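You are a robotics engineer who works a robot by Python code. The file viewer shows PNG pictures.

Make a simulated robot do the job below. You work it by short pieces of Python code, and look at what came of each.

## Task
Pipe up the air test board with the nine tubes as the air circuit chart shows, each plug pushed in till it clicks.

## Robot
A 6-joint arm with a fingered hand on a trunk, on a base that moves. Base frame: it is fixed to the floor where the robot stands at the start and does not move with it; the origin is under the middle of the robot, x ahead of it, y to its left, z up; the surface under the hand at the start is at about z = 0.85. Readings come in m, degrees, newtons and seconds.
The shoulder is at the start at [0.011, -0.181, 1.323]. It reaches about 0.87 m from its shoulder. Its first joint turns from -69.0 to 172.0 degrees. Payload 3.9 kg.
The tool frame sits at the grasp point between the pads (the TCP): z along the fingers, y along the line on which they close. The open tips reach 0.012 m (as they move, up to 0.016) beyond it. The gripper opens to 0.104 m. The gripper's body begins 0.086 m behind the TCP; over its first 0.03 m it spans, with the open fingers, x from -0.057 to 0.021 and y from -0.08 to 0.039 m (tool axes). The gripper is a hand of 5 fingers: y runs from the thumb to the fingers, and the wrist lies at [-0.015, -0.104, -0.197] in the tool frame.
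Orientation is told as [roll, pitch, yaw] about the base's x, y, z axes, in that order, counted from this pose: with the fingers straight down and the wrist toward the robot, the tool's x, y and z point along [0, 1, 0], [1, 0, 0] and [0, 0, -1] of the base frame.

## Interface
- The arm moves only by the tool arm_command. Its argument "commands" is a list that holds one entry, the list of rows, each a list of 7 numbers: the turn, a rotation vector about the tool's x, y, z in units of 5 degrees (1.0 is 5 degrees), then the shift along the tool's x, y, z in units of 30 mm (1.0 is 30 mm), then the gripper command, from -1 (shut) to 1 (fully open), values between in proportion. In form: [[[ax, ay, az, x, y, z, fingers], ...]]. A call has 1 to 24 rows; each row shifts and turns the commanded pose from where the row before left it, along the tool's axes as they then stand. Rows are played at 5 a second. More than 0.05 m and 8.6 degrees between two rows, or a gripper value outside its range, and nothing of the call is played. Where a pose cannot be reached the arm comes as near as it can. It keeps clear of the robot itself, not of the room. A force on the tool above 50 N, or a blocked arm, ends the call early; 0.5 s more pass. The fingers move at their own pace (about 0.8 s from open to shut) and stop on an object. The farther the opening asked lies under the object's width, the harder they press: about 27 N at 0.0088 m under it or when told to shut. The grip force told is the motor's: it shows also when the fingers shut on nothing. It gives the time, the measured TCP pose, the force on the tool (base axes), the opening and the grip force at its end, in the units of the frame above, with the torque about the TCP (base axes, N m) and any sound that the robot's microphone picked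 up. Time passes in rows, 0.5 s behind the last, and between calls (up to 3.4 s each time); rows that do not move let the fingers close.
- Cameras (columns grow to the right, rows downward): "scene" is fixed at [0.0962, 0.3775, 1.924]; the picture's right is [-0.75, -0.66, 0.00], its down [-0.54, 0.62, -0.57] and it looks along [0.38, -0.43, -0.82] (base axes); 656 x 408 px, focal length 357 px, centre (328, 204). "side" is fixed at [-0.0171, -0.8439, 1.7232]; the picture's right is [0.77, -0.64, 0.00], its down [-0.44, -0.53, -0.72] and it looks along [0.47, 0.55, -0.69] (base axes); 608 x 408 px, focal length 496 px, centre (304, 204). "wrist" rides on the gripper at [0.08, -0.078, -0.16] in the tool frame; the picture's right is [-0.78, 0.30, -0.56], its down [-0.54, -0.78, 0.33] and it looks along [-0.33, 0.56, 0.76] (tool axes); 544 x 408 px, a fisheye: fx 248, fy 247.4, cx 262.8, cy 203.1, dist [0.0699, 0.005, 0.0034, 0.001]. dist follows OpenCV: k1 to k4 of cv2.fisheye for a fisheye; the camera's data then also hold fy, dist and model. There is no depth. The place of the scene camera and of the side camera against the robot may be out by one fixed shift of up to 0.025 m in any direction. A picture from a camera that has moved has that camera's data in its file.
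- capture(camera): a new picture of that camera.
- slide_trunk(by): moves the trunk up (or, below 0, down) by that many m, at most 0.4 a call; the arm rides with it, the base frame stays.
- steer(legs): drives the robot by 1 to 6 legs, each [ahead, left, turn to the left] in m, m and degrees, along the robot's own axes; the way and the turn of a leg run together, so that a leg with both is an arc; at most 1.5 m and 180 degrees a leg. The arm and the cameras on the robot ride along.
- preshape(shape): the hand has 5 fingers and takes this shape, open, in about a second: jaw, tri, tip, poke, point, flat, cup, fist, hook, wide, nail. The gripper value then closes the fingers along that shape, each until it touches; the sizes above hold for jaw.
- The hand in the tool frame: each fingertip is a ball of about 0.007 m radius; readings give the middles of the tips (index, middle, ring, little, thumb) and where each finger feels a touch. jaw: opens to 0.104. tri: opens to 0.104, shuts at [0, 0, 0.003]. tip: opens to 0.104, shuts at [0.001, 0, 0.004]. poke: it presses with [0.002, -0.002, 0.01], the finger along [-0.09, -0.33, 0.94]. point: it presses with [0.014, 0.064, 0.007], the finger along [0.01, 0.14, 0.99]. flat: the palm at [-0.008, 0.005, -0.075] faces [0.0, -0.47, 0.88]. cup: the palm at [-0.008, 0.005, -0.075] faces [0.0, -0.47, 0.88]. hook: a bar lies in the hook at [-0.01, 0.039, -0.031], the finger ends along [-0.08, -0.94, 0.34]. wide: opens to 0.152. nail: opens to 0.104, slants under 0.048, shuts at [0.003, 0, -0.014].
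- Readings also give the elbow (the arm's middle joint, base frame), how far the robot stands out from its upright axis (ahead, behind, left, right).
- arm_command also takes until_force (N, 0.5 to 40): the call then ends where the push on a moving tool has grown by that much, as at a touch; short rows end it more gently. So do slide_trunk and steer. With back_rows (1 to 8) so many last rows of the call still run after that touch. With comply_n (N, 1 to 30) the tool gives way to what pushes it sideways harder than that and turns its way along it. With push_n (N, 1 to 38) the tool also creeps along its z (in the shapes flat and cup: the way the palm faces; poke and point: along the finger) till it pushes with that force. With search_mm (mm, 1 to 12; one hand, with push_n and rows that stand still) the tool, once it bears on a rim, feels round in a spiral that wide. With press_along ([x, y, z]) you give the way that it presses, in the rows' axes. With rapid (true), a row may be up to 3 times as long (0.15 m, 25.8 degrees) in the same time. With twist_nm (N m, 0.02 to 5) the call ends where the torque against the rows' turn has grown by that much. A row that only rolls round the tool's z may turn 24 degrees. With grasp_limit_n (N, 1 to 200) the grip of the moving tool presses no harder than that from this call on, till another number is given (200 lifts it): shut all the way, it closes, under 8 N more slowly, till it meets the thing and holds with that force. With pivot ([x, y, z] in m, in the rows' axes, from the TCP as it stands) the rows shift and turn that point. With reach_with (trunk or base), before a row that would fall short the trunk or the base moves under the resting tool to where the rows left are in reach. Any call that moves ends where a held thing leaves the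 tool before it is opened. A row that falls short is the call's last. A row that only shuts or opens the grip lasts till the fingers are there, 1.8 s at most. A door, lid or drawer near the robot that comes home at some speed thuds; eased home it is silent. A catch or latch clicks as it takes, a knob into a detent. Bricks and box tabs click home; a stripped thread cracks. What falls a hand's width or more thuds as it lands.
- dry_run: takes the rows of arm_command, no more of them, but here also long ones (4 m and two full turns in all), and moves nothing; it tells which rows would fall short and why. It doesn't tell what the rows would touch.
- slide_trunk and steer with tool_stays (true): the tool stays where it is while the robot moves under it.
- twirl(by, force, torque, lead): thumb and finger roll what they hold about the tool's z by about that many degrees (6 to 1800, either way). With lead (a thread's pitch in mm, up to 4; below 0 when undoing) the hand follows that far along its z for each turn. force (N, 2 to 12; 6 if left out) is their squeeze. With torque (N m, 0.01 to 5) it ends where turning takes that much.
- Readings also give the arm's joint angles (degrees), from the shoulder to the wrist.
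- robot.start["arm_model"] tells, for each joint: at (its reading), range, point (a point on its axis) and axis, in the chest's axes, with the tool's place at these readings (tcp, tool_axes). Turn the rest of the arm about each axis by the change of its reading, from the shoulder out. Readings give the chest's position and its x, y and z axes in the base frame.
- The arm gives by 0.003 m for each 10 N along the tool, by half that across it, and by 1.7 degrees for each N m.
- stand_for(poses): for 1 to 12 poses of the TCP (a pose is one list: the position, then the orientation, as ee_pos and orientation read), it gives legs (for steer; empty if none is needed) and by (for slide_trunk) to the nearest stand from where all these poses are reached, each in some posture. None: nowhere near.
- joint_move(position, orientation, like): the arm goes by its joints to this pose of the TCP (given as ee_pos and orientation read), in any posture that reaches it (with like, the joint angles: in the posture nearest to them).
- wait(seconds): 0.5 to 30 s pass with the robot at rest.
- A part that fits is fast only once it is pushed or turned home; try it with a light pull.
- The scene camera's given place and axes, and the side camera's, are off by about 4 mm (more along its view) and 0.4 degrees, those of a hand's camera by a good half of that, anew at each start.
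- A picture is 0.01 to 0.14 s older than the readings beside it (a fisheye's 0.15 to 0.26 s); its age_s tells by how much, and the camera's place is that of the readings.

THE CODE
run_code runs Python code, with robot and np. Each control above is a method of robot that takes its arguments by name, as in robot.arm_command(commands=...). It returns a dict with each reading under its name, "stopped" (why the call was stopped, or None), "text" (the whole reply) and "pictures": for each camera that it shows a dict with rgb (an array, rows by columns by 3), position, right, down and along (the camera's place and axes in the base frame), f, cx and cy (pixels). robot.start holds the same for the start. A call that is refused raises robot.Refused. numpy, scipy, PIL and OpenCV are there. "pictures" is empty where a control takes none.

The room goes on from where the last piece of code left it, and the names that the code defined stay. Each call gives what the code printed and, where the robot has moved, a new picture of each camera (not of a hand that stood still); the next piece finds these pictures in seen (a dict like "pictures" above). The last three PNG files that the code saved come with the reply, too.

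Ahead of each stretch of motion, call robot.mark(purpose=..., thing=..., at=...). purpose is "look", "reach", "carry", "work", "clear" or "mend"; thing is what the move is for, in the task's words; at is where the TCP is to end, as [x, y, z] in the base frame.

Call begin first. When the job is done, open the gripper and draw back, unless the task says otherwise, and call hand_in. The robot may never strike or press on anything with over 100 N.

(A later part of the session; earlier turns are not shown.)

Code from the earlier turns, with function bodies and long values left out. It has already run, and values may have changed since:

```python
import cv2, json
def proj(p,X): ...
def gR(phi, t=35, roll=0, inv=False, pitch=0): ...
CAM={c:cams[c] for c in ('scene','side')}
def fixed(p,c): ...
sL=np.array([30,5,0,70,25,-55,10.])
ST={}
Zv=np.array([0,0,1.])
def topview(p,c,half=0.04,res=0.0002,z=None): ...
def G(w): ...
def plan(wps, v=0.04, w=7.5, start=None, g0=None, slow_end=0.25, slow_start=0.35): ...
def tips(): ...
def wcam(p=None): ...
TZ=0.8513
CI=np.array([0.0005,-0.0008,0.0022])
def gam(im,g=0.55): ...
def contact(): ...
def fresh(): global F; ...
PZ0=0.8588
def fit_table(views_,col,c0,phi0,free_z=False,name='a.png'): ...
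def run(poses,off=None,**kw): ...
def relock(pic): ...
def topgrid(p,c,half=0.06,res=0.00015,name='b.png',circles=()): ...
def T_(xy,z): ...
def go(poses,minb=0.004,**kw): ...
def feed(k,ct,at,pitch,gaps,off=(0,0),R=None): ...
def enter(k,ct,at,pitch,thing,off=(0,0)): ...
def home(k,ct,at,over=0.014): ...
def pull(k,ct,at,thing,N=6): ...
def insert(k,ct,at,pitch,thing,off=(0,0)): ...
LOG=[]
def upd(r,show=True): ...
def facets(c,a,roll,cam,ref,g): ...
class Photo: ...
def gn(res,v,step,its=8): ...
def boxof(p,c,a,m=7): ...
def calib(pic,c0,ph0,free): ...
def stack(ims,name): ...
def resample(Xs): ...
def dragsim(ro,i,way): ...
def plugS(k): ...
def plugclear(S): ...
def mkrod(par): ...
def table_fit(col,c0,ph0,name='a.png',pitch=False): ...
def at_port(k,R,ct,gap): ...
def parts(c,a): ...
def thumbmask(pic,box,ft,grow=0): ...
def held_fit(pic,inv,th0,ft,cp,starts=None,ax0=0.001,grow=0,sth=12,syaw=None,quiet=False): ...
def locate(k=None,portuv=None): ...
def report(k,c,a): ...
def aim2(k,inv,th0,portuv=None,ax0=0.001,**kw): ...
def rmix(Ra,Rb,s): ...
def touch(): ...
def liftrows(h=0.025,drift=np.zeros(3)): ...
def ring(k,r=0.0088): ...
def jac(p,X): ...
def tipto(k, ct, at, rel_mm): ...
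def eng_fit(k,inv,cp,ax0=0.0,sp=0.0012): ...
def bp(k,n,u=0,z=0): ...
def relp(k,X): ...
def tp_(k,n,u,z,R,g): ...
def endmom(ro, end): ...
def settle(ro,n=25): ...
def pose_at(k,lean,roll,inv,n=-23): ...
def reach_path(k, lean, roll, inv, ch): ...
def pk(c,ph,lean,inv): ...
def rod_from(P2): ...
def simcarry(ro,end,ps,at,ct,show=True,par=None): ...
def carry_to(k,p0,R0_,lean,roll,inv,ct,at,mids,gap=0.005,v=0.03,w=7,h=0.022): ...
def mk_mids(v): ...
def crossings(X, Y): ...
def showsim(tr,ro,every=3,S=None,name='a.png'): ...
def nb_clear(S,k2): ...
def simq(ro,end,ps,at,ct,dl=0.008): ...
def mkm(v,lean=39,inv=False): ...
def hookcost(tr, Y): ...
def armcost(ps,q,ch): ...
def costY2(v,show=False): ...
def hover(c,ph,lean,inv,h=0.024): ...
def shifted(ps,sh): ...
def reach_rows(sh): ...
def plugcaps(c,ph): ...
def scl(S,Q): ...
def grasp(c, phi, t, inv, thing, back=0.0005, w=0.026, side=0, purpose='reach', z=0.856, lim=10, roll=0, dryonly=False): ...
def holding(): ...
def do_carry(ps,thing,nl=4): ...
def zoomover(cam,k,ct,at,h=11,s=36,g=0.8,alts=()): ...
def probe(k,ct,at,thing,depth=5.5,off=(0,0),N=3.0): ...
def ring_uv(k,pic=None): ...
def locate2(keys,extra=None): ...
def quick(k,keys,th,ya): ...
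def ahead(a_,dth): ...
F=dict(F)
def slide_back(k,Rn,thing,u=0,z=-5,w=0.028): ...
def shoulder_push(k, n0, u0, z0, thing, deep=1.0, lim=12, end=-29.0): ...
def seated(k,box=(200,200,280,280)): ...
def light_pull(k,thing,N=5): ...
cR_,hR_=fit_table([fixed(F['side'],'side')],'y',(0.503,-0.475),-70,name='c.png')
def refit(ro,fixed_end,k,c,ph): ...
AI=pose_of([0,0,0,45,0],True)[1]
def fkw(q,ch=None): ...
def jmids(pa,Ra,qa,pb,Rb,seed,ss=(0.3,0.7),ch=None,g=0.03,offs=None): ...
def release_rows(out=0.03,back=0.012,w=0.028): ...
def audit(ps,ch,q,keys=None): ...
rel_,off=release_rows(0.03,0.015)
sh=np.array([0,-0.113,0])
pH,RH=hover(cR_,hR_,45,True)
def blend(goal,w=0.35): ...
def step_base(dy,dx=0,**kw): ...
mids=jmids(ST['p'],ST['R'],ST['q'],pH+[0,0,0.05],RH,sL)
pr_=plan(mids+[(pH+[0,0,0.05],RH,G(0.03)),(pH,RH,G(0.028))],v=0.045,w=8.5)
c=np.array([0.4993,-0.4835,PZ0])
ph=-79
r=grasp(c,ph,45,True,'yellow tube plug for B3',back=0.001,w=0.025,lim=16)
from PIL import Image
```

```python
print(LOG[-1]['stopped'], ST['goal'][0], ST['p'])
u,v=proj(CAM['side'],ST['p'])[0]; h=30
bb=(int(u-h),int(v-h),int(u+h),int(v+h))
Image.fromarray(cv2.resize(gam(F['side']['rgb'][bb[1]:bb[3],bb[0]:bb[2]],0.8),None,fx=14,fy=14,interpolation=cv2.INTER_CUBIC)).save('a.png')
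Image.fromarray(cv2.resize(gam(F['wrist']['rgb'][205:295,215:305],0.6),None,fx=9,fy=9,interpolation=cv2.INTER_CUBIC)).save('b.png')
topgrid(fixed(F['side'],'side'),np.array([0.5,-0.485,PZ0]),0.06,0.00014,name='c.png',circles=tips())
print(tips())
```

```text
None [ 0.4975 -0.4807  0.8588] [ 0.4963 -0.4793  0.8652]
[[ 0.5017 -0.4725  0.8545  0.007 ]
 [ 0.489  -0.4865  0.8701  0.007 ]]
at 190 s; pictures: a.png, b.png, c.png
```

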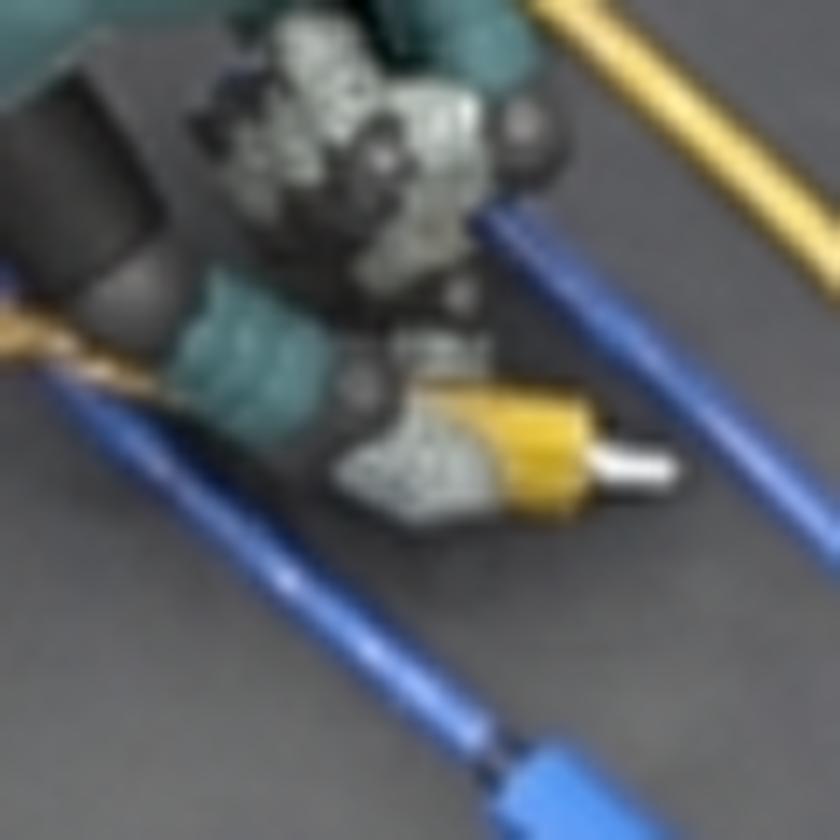

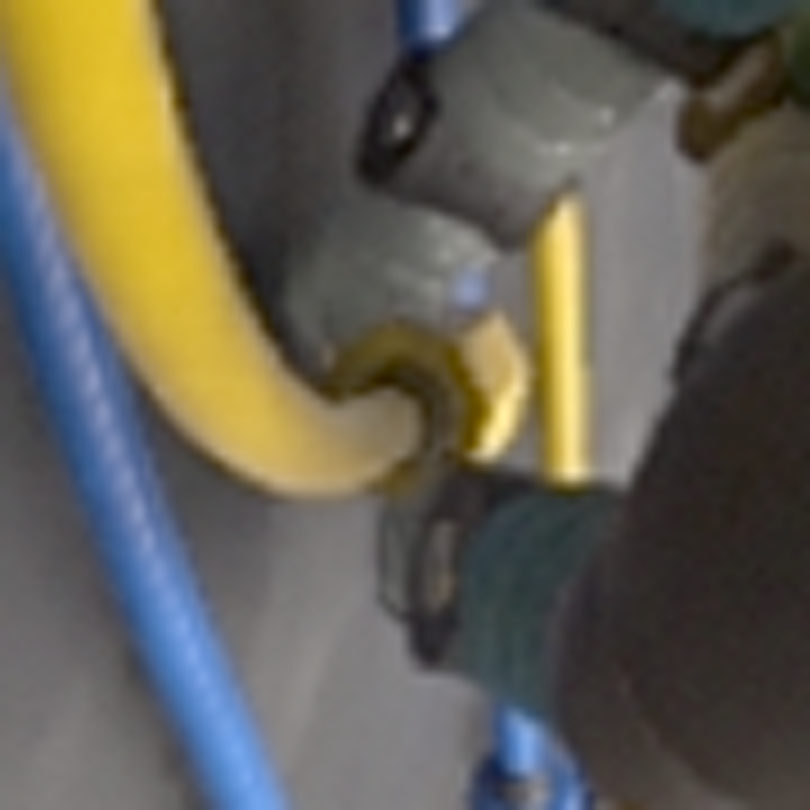

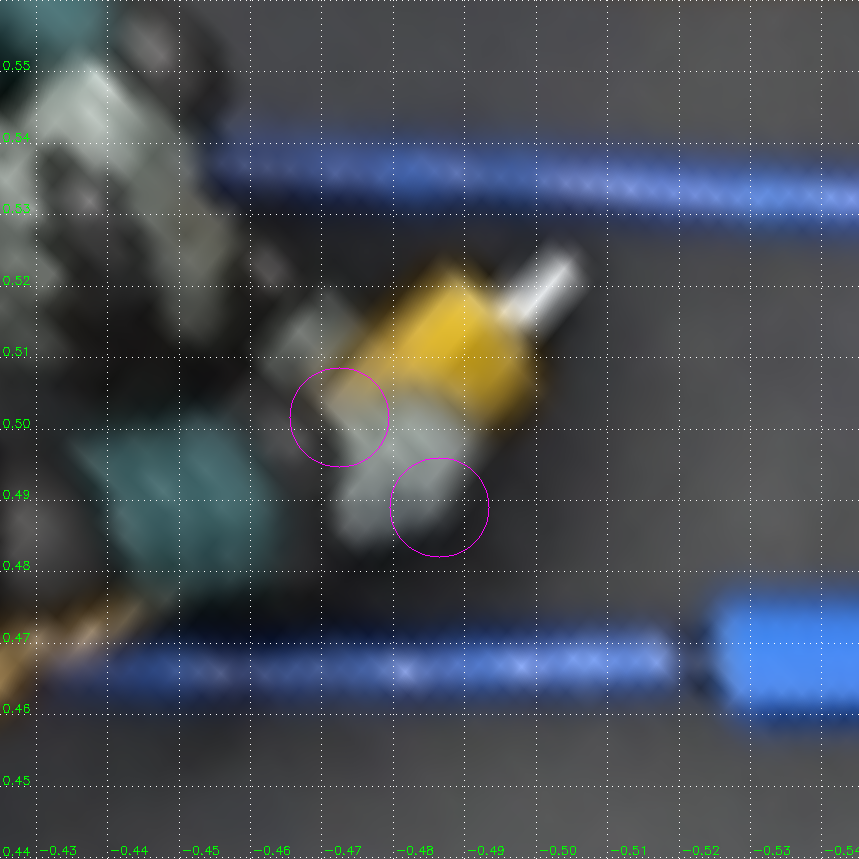

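```python
off=ST['goal'][0]-ST['p']; pA,RA=ST['p'].copy(),ST['goal'][1]
ph_,Rh=hover((0.502,-0.484),-70,45,True,0.024)
ps=[(pA-Zv*0.002,RA,G(0.02)),(pA+Zv*0.002,RA,G(0.028)),(pA+(ph_-pA)*0.6,rmix(RA,Rh,0.4),G(0.028)),(ph_,Rh,G(0.028))]
robot.mark(purpose='mend',thing='yellow tube plug skewed in the pinch',at=ph_.tolist())
ST['R']=RA
r=go(ps,off=off,grasp_limit_n=10)
fresh(); relock(F['wrist'])
topgrid(wcam(F['wrist']),np.array([0.5,-0.485,PZ0]),0.05,0.00012,name='b.png',circles=tips())
topgrid(fixed(F['side'],'side'),np.array([0.5,-0.485,PZ0]),0.05,0.00012,name='c.png',circles=tips())
```

```text
rows 4 ikerr 0.0000 limit margin 48 maxdq 7 board 0.142 table 0.012 min j4 93 min|j6| 48 end [3, 44, 96, 13, -48, -20]
t 190.9 p [0.4981, -0.4828, 0.884] o [-44.9, 0.2, 20.0] F [-0.2, -0.8, 0.1] w 0.03 0.0 q [3, 44, 98, 13, -48, -20] | joints allow a turn about the tool's z of: [190.0, -140.0]
   off goal mm [-3.2 -0.8 -1.6] deg [ 0.   0.2 -0. ]
at 191 s; pictures: scene, wrist, side, b.png, c.png
```

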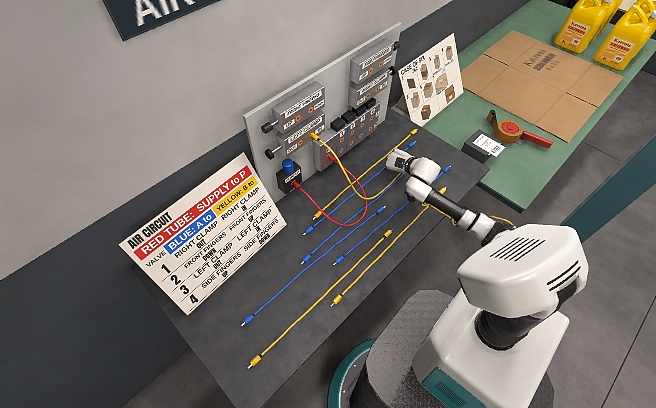

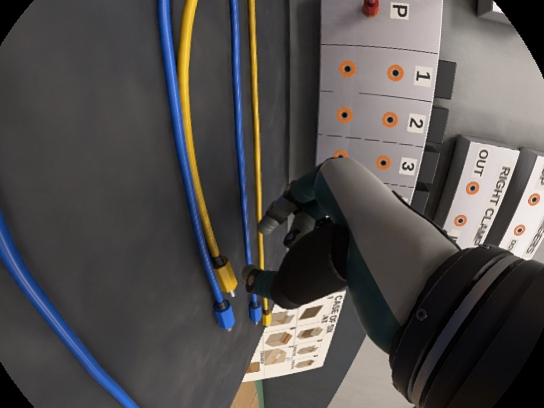

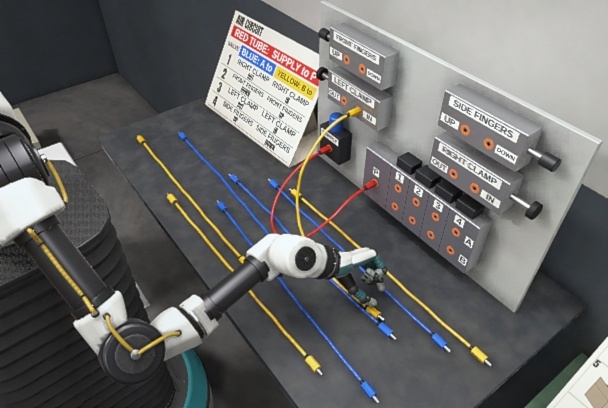

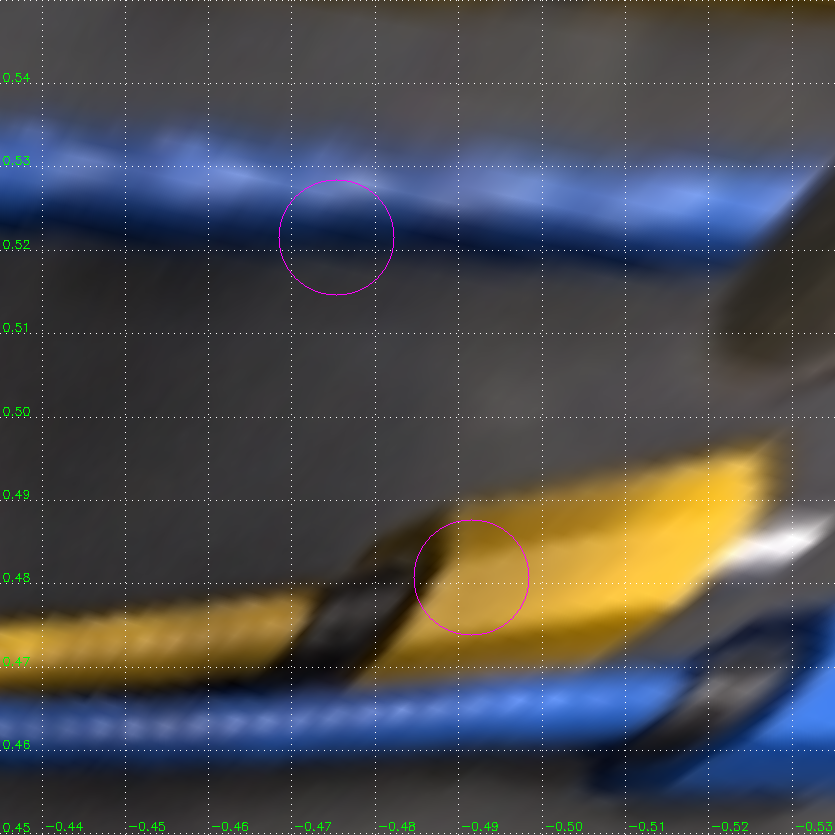

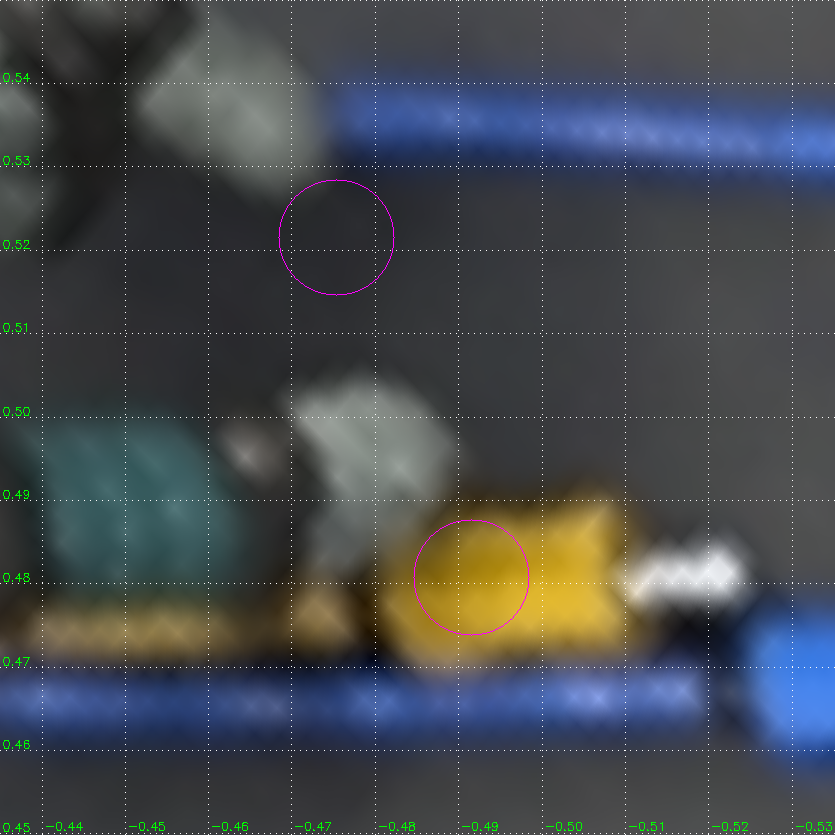

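```python
fresh(); relock(F['wrist'])
cs_,phs=fit_table([fixed(F['side'],'side')],'y',(0.480,-0.496),-86,name='c.png')
cY,phY=table_fit('y',cs_,phs,name='a.png',pitch=True)
print(ST['r']['fingertips'], tips())
w_=wcam(F['wrist'])
import copy
# blue tube at its own height
im=topview(w_,np.array([0.48,-0.47,0]),0.09,0.0002,TZ+0.003); Image.fromarray(im).save('b.png')
```

```text
plug [ 0.4802 -0.4974  0.8588] heading -82.3 [ 0.2 -1.4  3.7]
plug [ 0.4788 -0.4926  0.8588] heading -81.7 [-1.3  4.8  0.5]
refined [ 0.4774 -0.4921  0.8595] heading -87.2 [-1.4  0.5 -5.5  1.8  6.3  0.7] cost 0.32
[[0.0011, 0.0218, 0.0043], [-0.0086, -0.0041, -0.0485], [-0.0247, -0.0069, -0.0569], [-0.0361, -0.0074, -0.064], [-0.0016, -0.0221, 0.0033]] [[ 0.5216 -0.4754  0.8793  0.007 ]
 [ 0.4807 -0.4916  0.882   0.007 ]]
at 191 s; pictures: c.png, a.png, b.png
```

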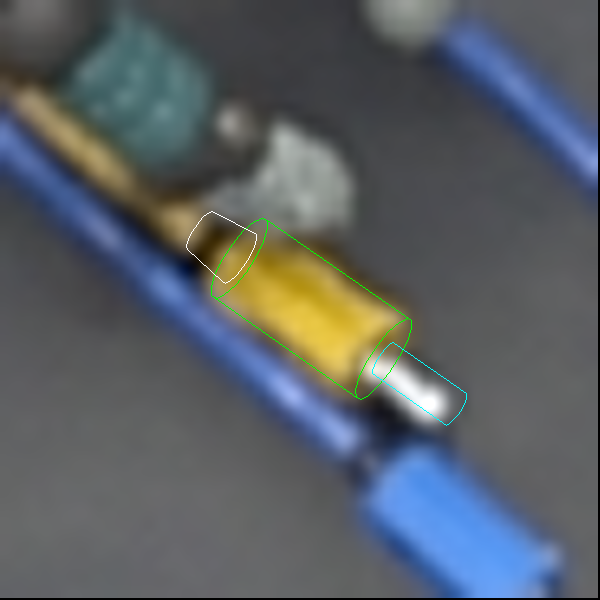

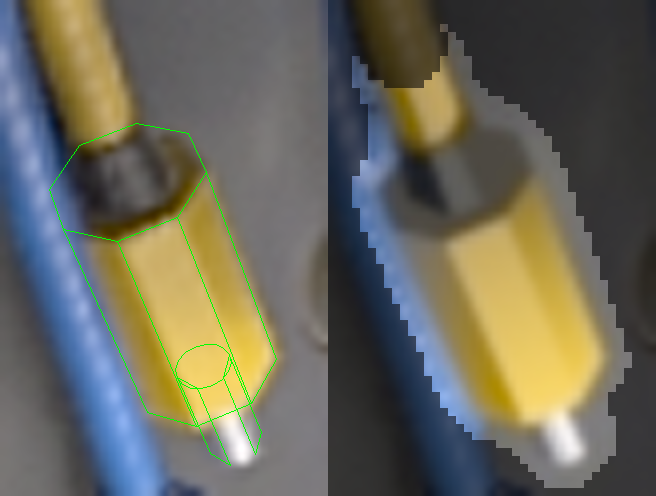

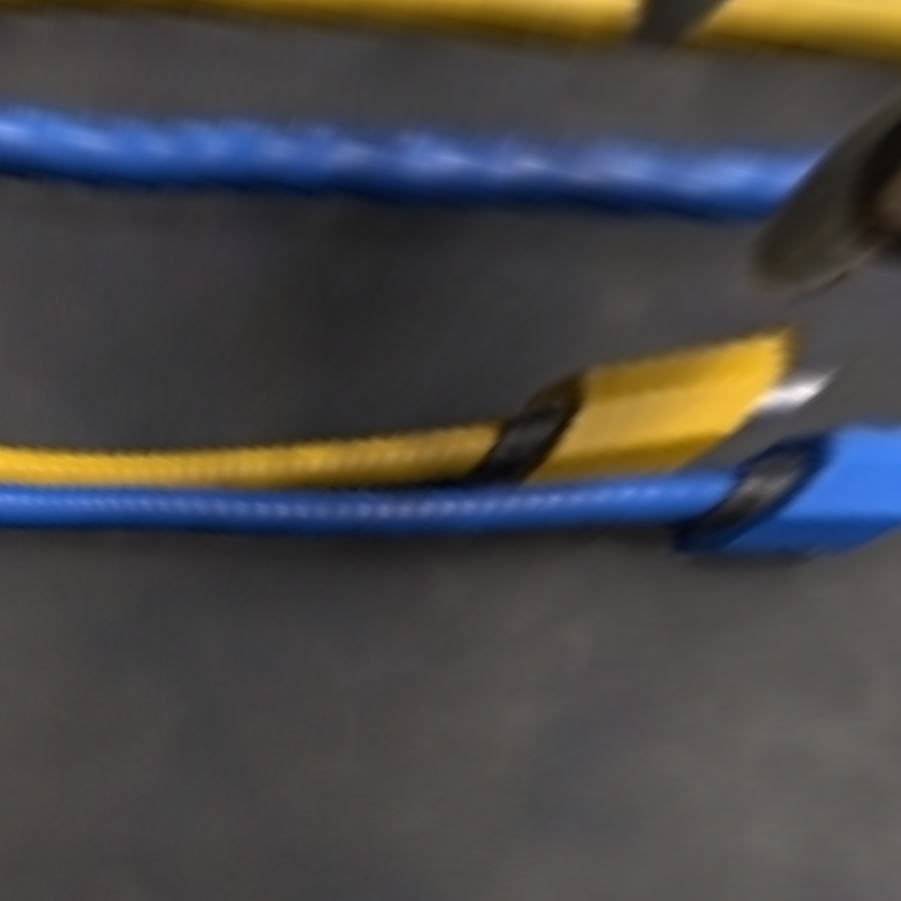

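```python
Rg=gR(-81,45,0,True); th_=np.array([-0.0016,-0.019,0.0033]); yq=-0.4935
T_=lambda x,y,z,R=Rg,w=0.022:(np.array([x,y,z])-R@th_,R,G(w))
ps=[T_(0.473,yq+0.001,0.881,rmix(ST['R'],Rg,0.5),0.024),T_(0.4645,yq,0.876),T_(0.4635,yq,0.870),T_(0.4645,yq,0.8662),T_(0.469,yq,0.8655),T_(0.474,yq,0.8632),T_(0.479,yq+0.0003,0.8605),T_(0.483,yq+0.0006,0.8595)]
robot.mark(purpose='mend',thing='yellow tube plug lying against a blue tube',at=ps[-1][0].tolist())
r=go(ps,until_force=4)
fresh(); relock(F['wrist']); print(touch(),tips())
topgrid(wcam(F['wrist']),np.array([0.495,-0.492,PZ0]),0.05,0.00012,name='b.png',circles=tips())
topgrid(fixed(F['side'],'side'),np.array([0.495,-0.492,PZ0]),0.05,0.00012,name='c.png',circles=tips())
Image.fromarray(cv2.resize(gam(F['wrist']['rgb'][205:295,205:295],0.6),None,fx=9,fy=9,interpolation=cv2.INTER_CUBIC)).save('a.png')
```

```text
rows 8 ikerr 0.0000 limit margin 47 maxdq 6 board 0.139 table 0.009 min j4 90 min|j6| 51 end [8, 35, 90, -1, -52, -14]
t 193.7 p [0.4997, -0.4867, 0.8626] o [-45.3, -0.2, 8.7] F [-1.0, -0.1, 3.1] w 0.0195 0.2 q [8, 36, 91, -1, -52, -13] | joints allow a turn about the tool's z of: [160.0, -140.0]
   off goal mm [-1.5 -0.2  1.9] deg [-0.3 -0.2 -0.3]
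None [[ 0.5167 -0.4896  0.8598  0.007 ]
 [ 0.4808 -0.4957  0.8621  0.007 ]]
at 194 s; pictures: scene, wrist, side, b.png, c.png, a.png
```

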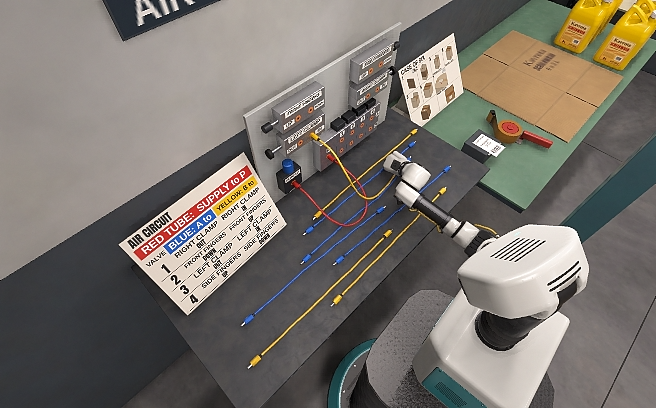

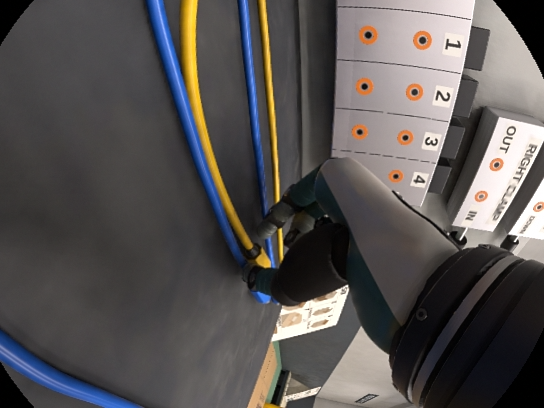

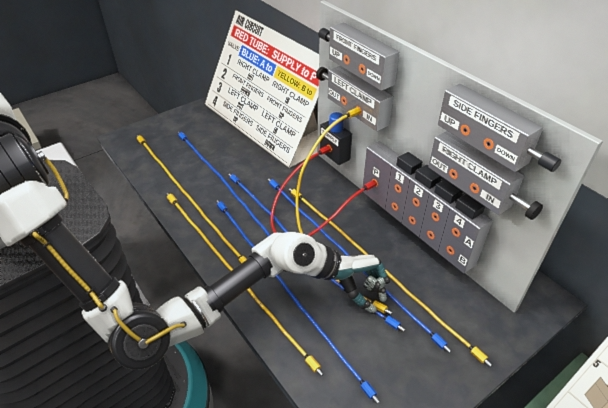

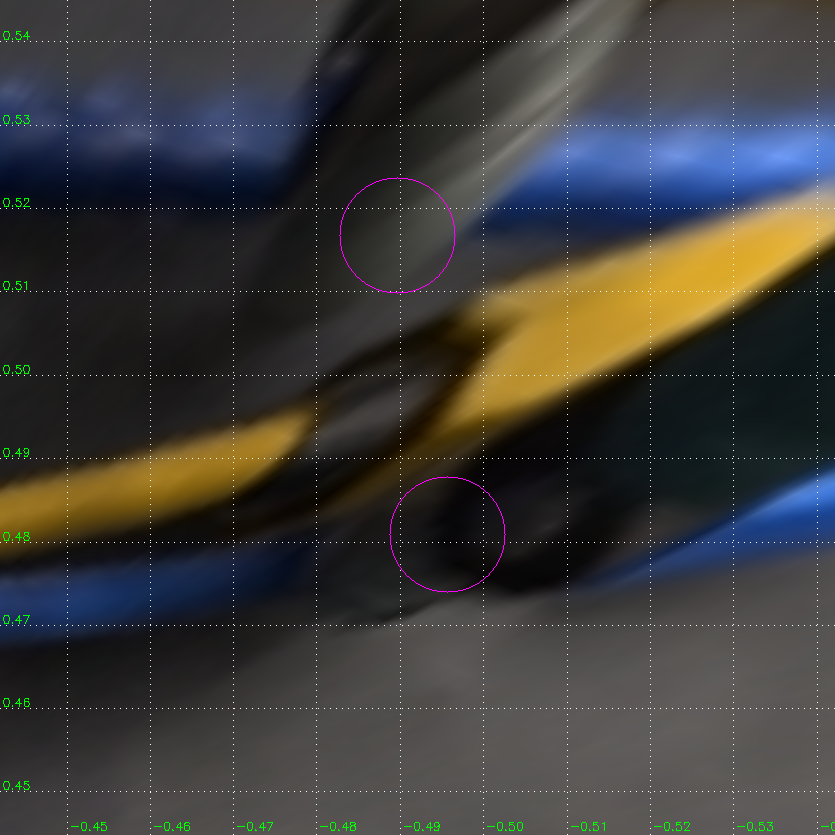

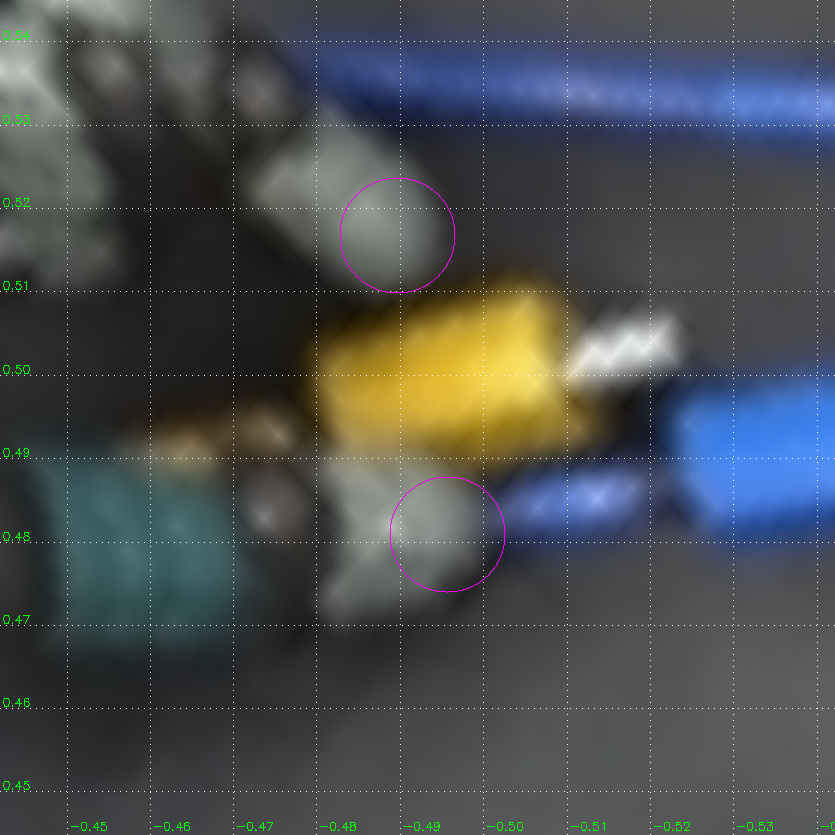

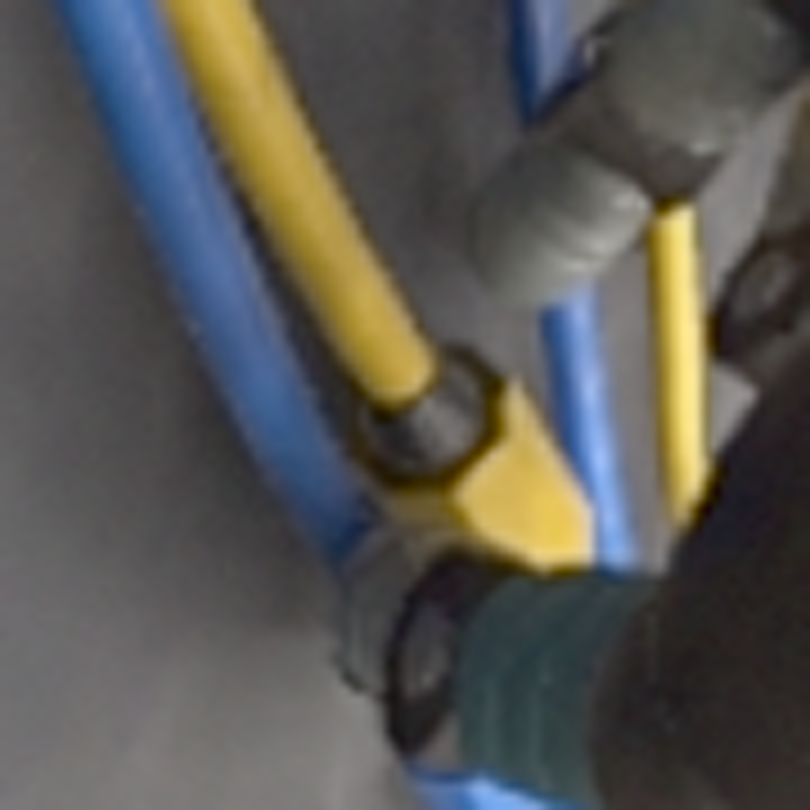

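```python
Rg=gR(-80,45,0,True)
def T2(xt,xi,y,z):
    w=(xi-xt)/abs(Rg[0,1])-0.016; return (np.array([xt,y,z])-Rg@np.array([-0.0016,-(0.008+w/2),0.0033]),Rg,G(w))
off=ST['goal'][0]-ST['p']; print(off)
ps=[T2(0.478,0.519,-0.4945,0.8605),T2(0.471,0.519,-0.4955,0.8605),T2(0.464,0.519,-0.4965,0.8605),T2(0.459,0.519,-0.497,0.861),T2(0.459,0.519,-0.497,0.866),T2(0.461,0.519,-0.497,0.871)]
robot.mark(purpose='mend',thing='blue tube under the thumb',at=ps[-1][0].tolist())
r=go(ps,off=-np.array(ST['r']['wrist_force'])*0.0004)
fresh(); relock(F['wrist']); print(touch(),tips())
topgrid(wcam(F['wrist']),np.array([0.495,-0.492,PZ0]),0.05,0.00012,name='b.png',circles=tips())
topgrid(fixed(F['side'],'side'),np.array([0.495,-0.492,PZ0]),0.05,0.00012,name='c.png',circles=tips())
Image.fromarray(cv2.resize(gam(F['wrist']['rgb'][205:295,205:295],0.6),None,fx=9,fy=9,interpolation=cv2.INTER_CUBIC)).save('a.png')
```

```text
[ 0.0012  0.0026 -0.002 ]
rows 6 ikerr 0.0000 limit margin 50 maxdq 2 board 0.142 table 0.010 min j4 91 min|j6| 51 end [5, 39, 94, 2, -52, -12]
t 195.6 p [0.4893, -0.4886, 0.8732] o [-45.1, -0.2, 10.0] F [-0.2, 0.4, -0.6] w 0.0433 0.0 q [5, 39, 95, 1, -53, -12] | joints allow a turn about the tool's z of: [180.0, -160.0]
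   off goal mm [-0.1 -0.1  1. ] deg [-0.1 -0.2 -0. ]
None [[ 0.519  -0.486   0.8712  0.007 ]
 [ 0.4615 -0.4951  0.8715  0.007 ]]
at 196 s; pictures: scene, wrist, side, b.png, c.png, a.png
```

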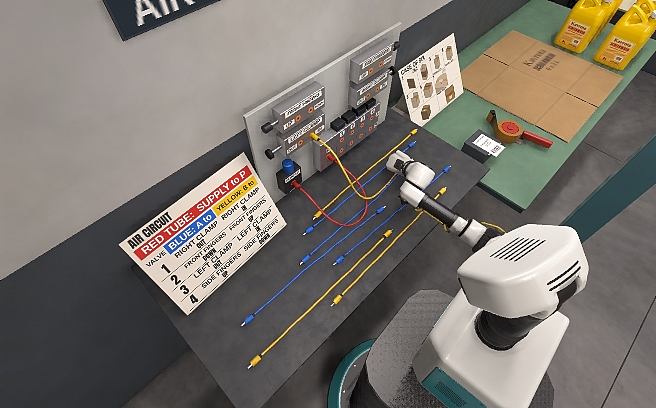

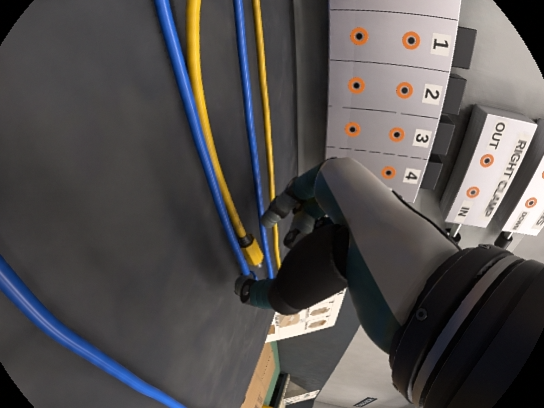

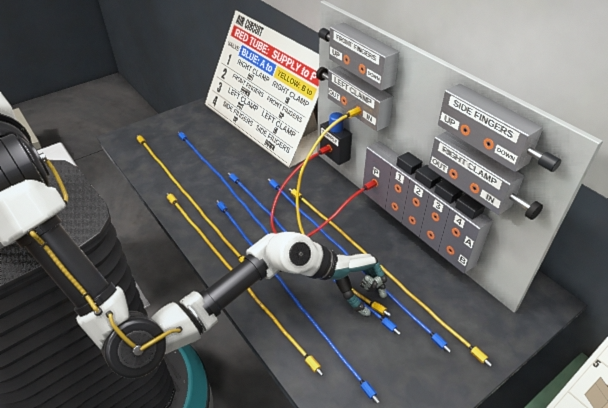

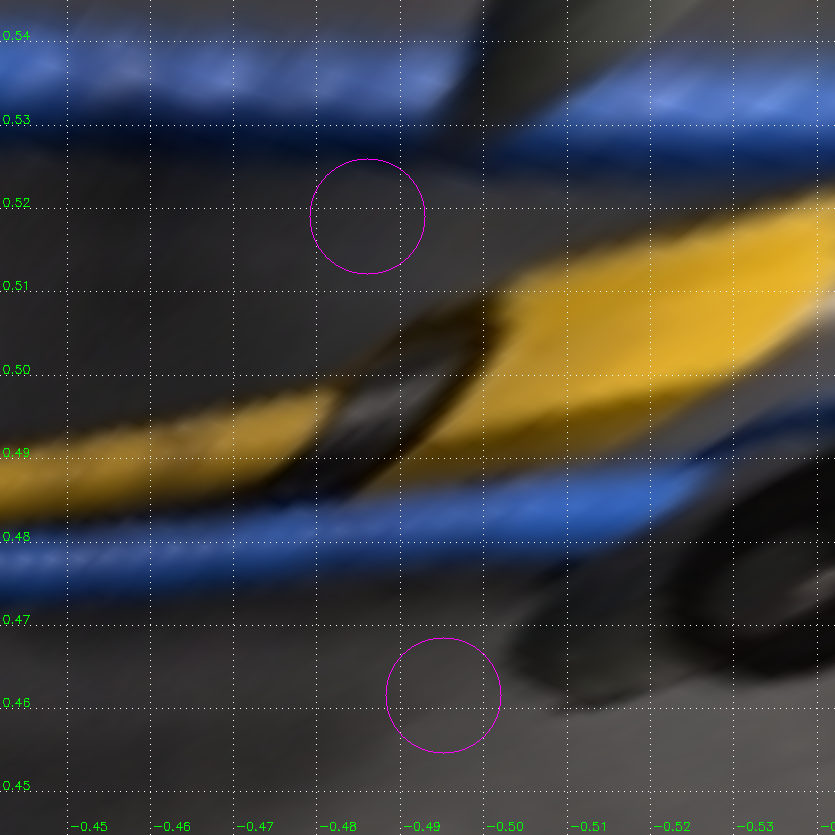

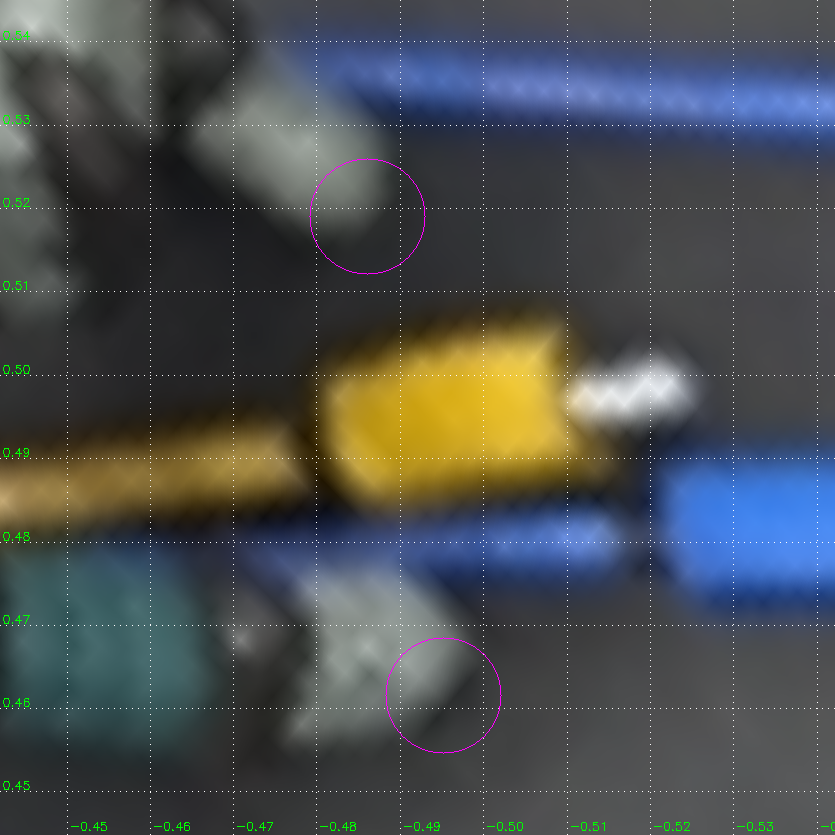

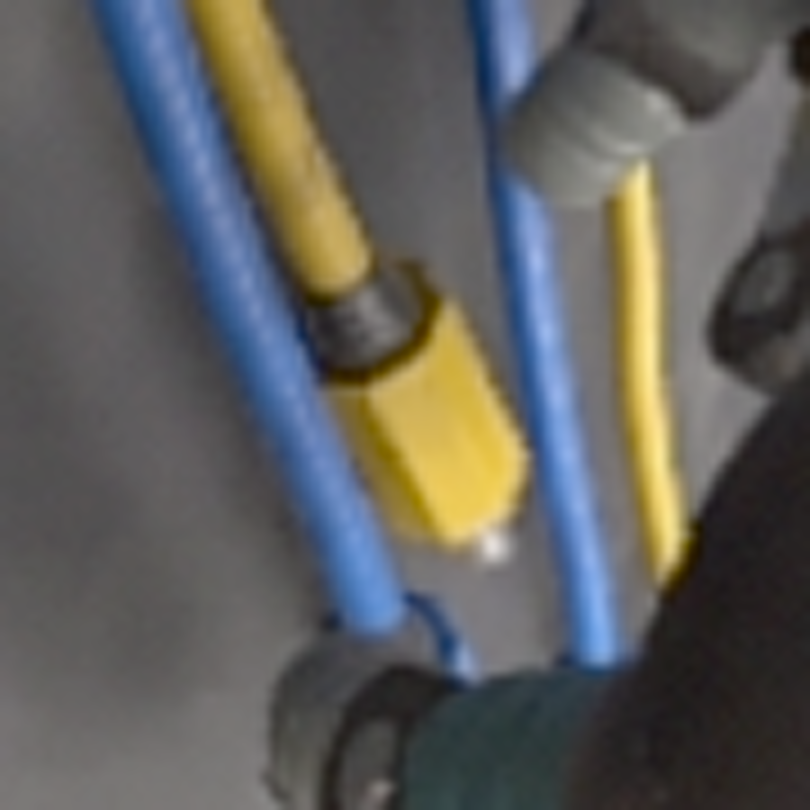

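```python
Rg=gR(-77,45,0,True); yq=-0.498
ps=[T2(0.472,0.523,yq,0.8735),T2(0.481,0.523,yq,0.8715),T2(0.485,0.523,yq,0.8685),T2(0.488,0.523,yq,0.8655),T2(0.4902,0.523,yq,0.862),T2(0.4905,0.523,yq,0.8585)]
robot.mark(purpose='mend',thing='yellow tube plug lying against a blue tube',at=ps[-1][0].tolist())
r=go(ps,until_force=5)
fresh(); relock(F['wrist']); print(touch(),tips())
topgrid(wcam(F['wrist']),np.array([0.495,-0.492,PZ0]),0.05,0.00012,name='b.png',circles=tips())
topgrid(fixed(F['side'],'side'),np.array([0.495,-0.492,PZ0]),0.05,0.00012,name='c.png',circles=tips())
Image.fromarray(cv2.resize(gam(F['wrist']['rgb'][205:295,205:295],0.6),None,fx=9,fy=9,interpolation=cv2.INTER_CUBIC)).save('a.png')
```

```text
rows 6 ikerr 0.0000 limit margin 50 maxdq 4 board 0.135 table 0.008 min j4 90 min|j6| 48 end [7, 37, 90, 4, -48, -17]
t 197.6 p [0.5044, -0.4921, 0.8617] o [-44.8, 0.1, 12.9] F [-1.5, -0.7, 2.4] w 0.0161 7.5 q [7, 38, 91, 4, -50, -17] | touch: [[0.0019, 0.0051, 0.0025], -, -, -, [-0.0019, -0.0097, 0.0018]] / joints allow a turn about the tool's z of: [170.0, -150.0] / stopped in row 6: the force on the tool changed by as much as was asked; the commanded pose now lies on the row's line, as far along as the tool got
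   off goal mm [-1.6 -1.2  2. ] deg [ 0.2  0.1 -0.1]
[[0.0019, 0.0051, 0.0025], -, -, -, [-0.0019, -0.0097, 0.0018]] [[ 0.5139 -0.4897  0.8584  0.007 ]
 [ 0.4891 -0.497   0.8611  0.007 ]]
at 198 s; pictures: scene, wrist, side, b.png, c.png, a.png
```

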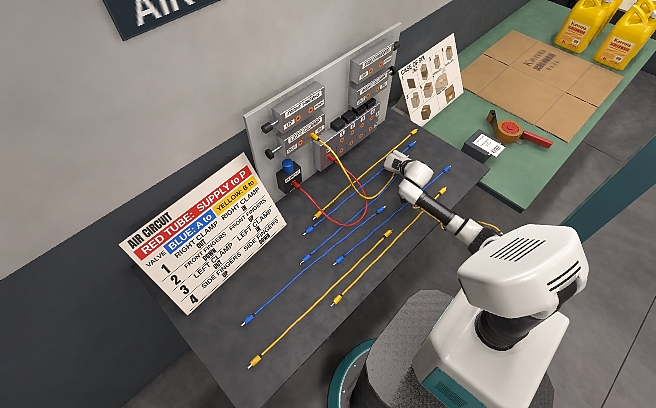

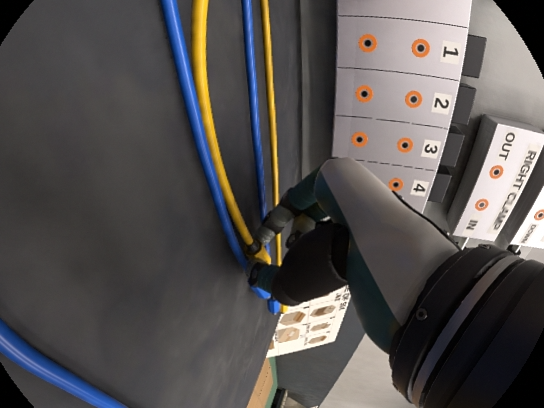

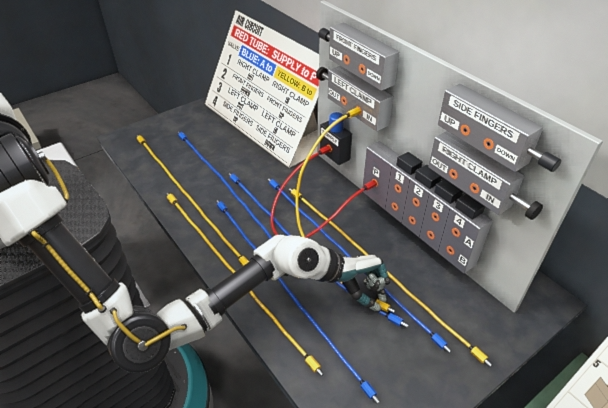

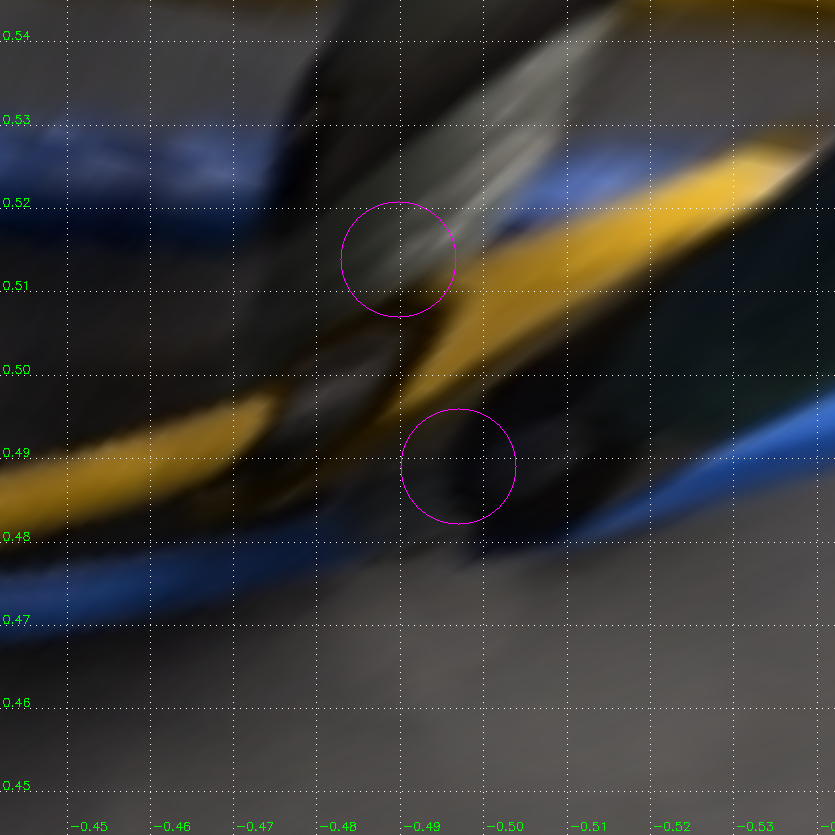

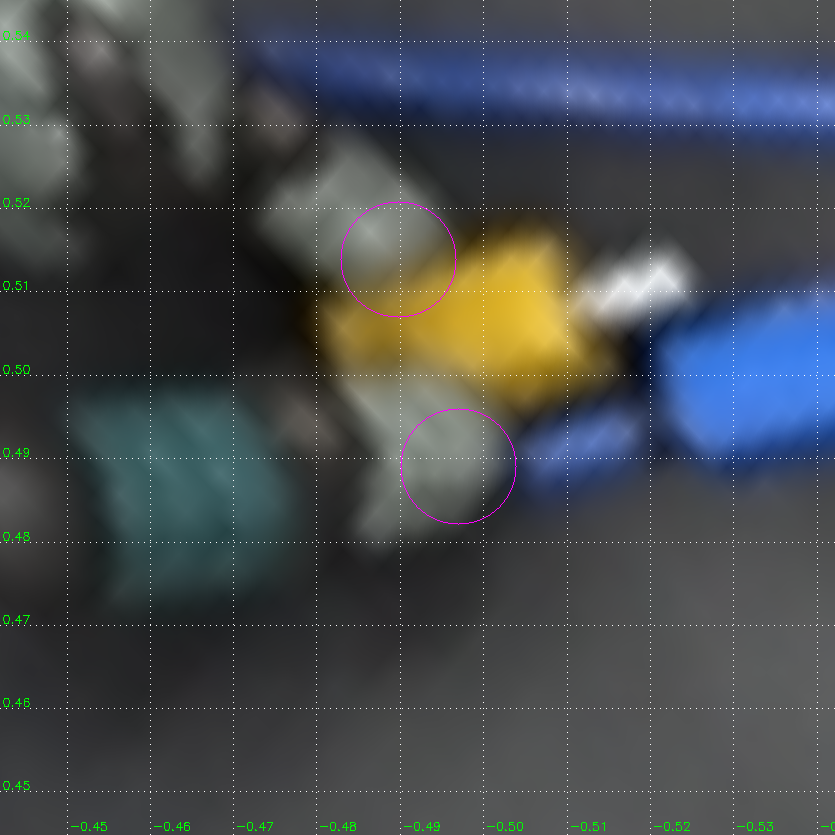

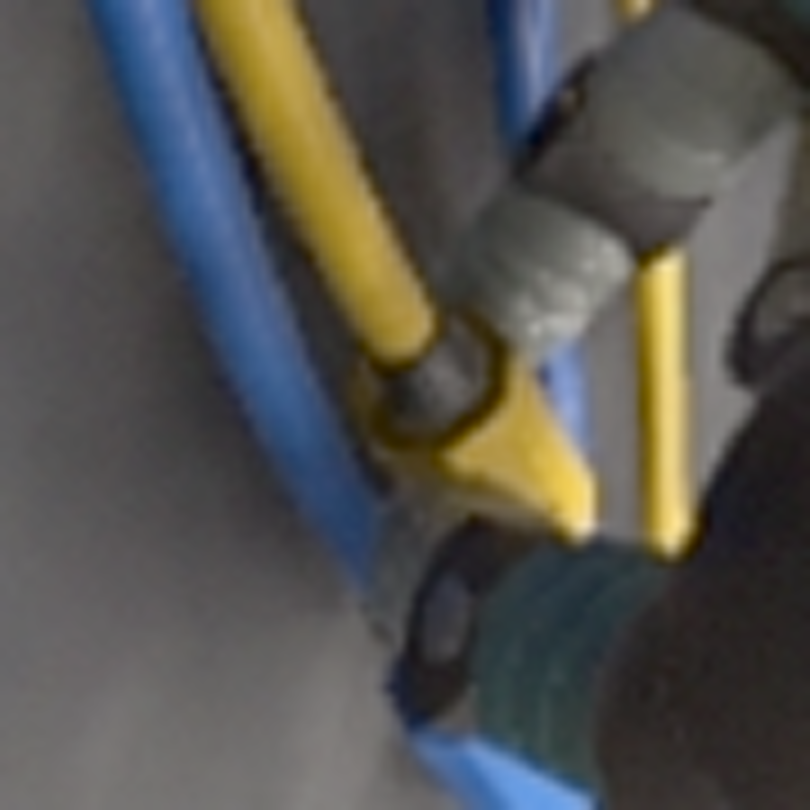

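```python
pA,RA=ST['p'].copy(),ST['R'].copy()
ps=[(pA,RA,-1)]+[(pA+Zv*z,RA,-1) for z in (0.002,0.007,0.015,0.022)]
robot.mark(purpose='carry',thing='yellow tube plug to valve 3 B',at=ps[-1][0].tolist())
r=run(ps,off=-np.array(ST['r']['wrist_force'])*0.00033,grasp_limit_n=10)
fresh(); relock(F['wrist']); print(touch(),r['fingertips'][0],r['fingertips'][4])
print(CI,AI)
(ct,at),im=held_fit(F['wrist'],True,np.degrees(np.arctan2(AI[2],-AI[0])),np.array(ST['r']['fingertips'])[4],contact(),syaw=5); stack([im],'b.png')
print(ct,at,ST['R']@at)
topgrid(fixed(F['side'],'side'),np.array([0.495,-0.492,PZ0]),0.06,0.00015,name='c.png',circles=tips())
```

```text
t 199.1 p [0.5042, -0.4882, 0.884] o [-44.7, 0.0, 12.9] F [0.3, -1.1, 0.3] w 0.0141 10.0 q [7, 40, 94, 6, -53, -17] | touch: [[0.0012, 0.0053, 0.0033], -, -, -, [-0.0005, -0.0091, 0.0029]] / joints allow a turn about the tool's z of: [180.0, -150.0]
   off goal mm [0.9 2.4 0.3] deg [ 0.1 -0.1  0. ]
[[0.0012, 0.0053, 0.0033], -, -, -, [-0.0005, -0.0091, 0.0029]] [0.0012, 0.0105, 0.0034] [-0.0017, -0.0153, 0.0026]
[ 0.0005 -0.0008  0.0022] [-0.7071  0.      0.7071]
held [ 0.2 -2.   3.8 39.8  2.1  4.5] cost 0.192 [(np.float64(1.0), np.float64(40.1), np.float64(2.4)), (np.float64(1.02), np.float64(39.6), np.float64(1.8)), (np.float64(1.04), np.float64(40.1), np.float64(0.8)), (np.float64(1.07), np.float64(39.5), np.float64(-0.3)), (np.float64(1.08), np.float64(39.2), np.float64(-0.3))]
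[ 0.0002 -0.002   0.0038] [-0.7677  0.0367  0.6398] [ 0.2584 -0.9623  0.0844]
at 199 s; pictures: scene, wrist, side, b.png, c.png
```

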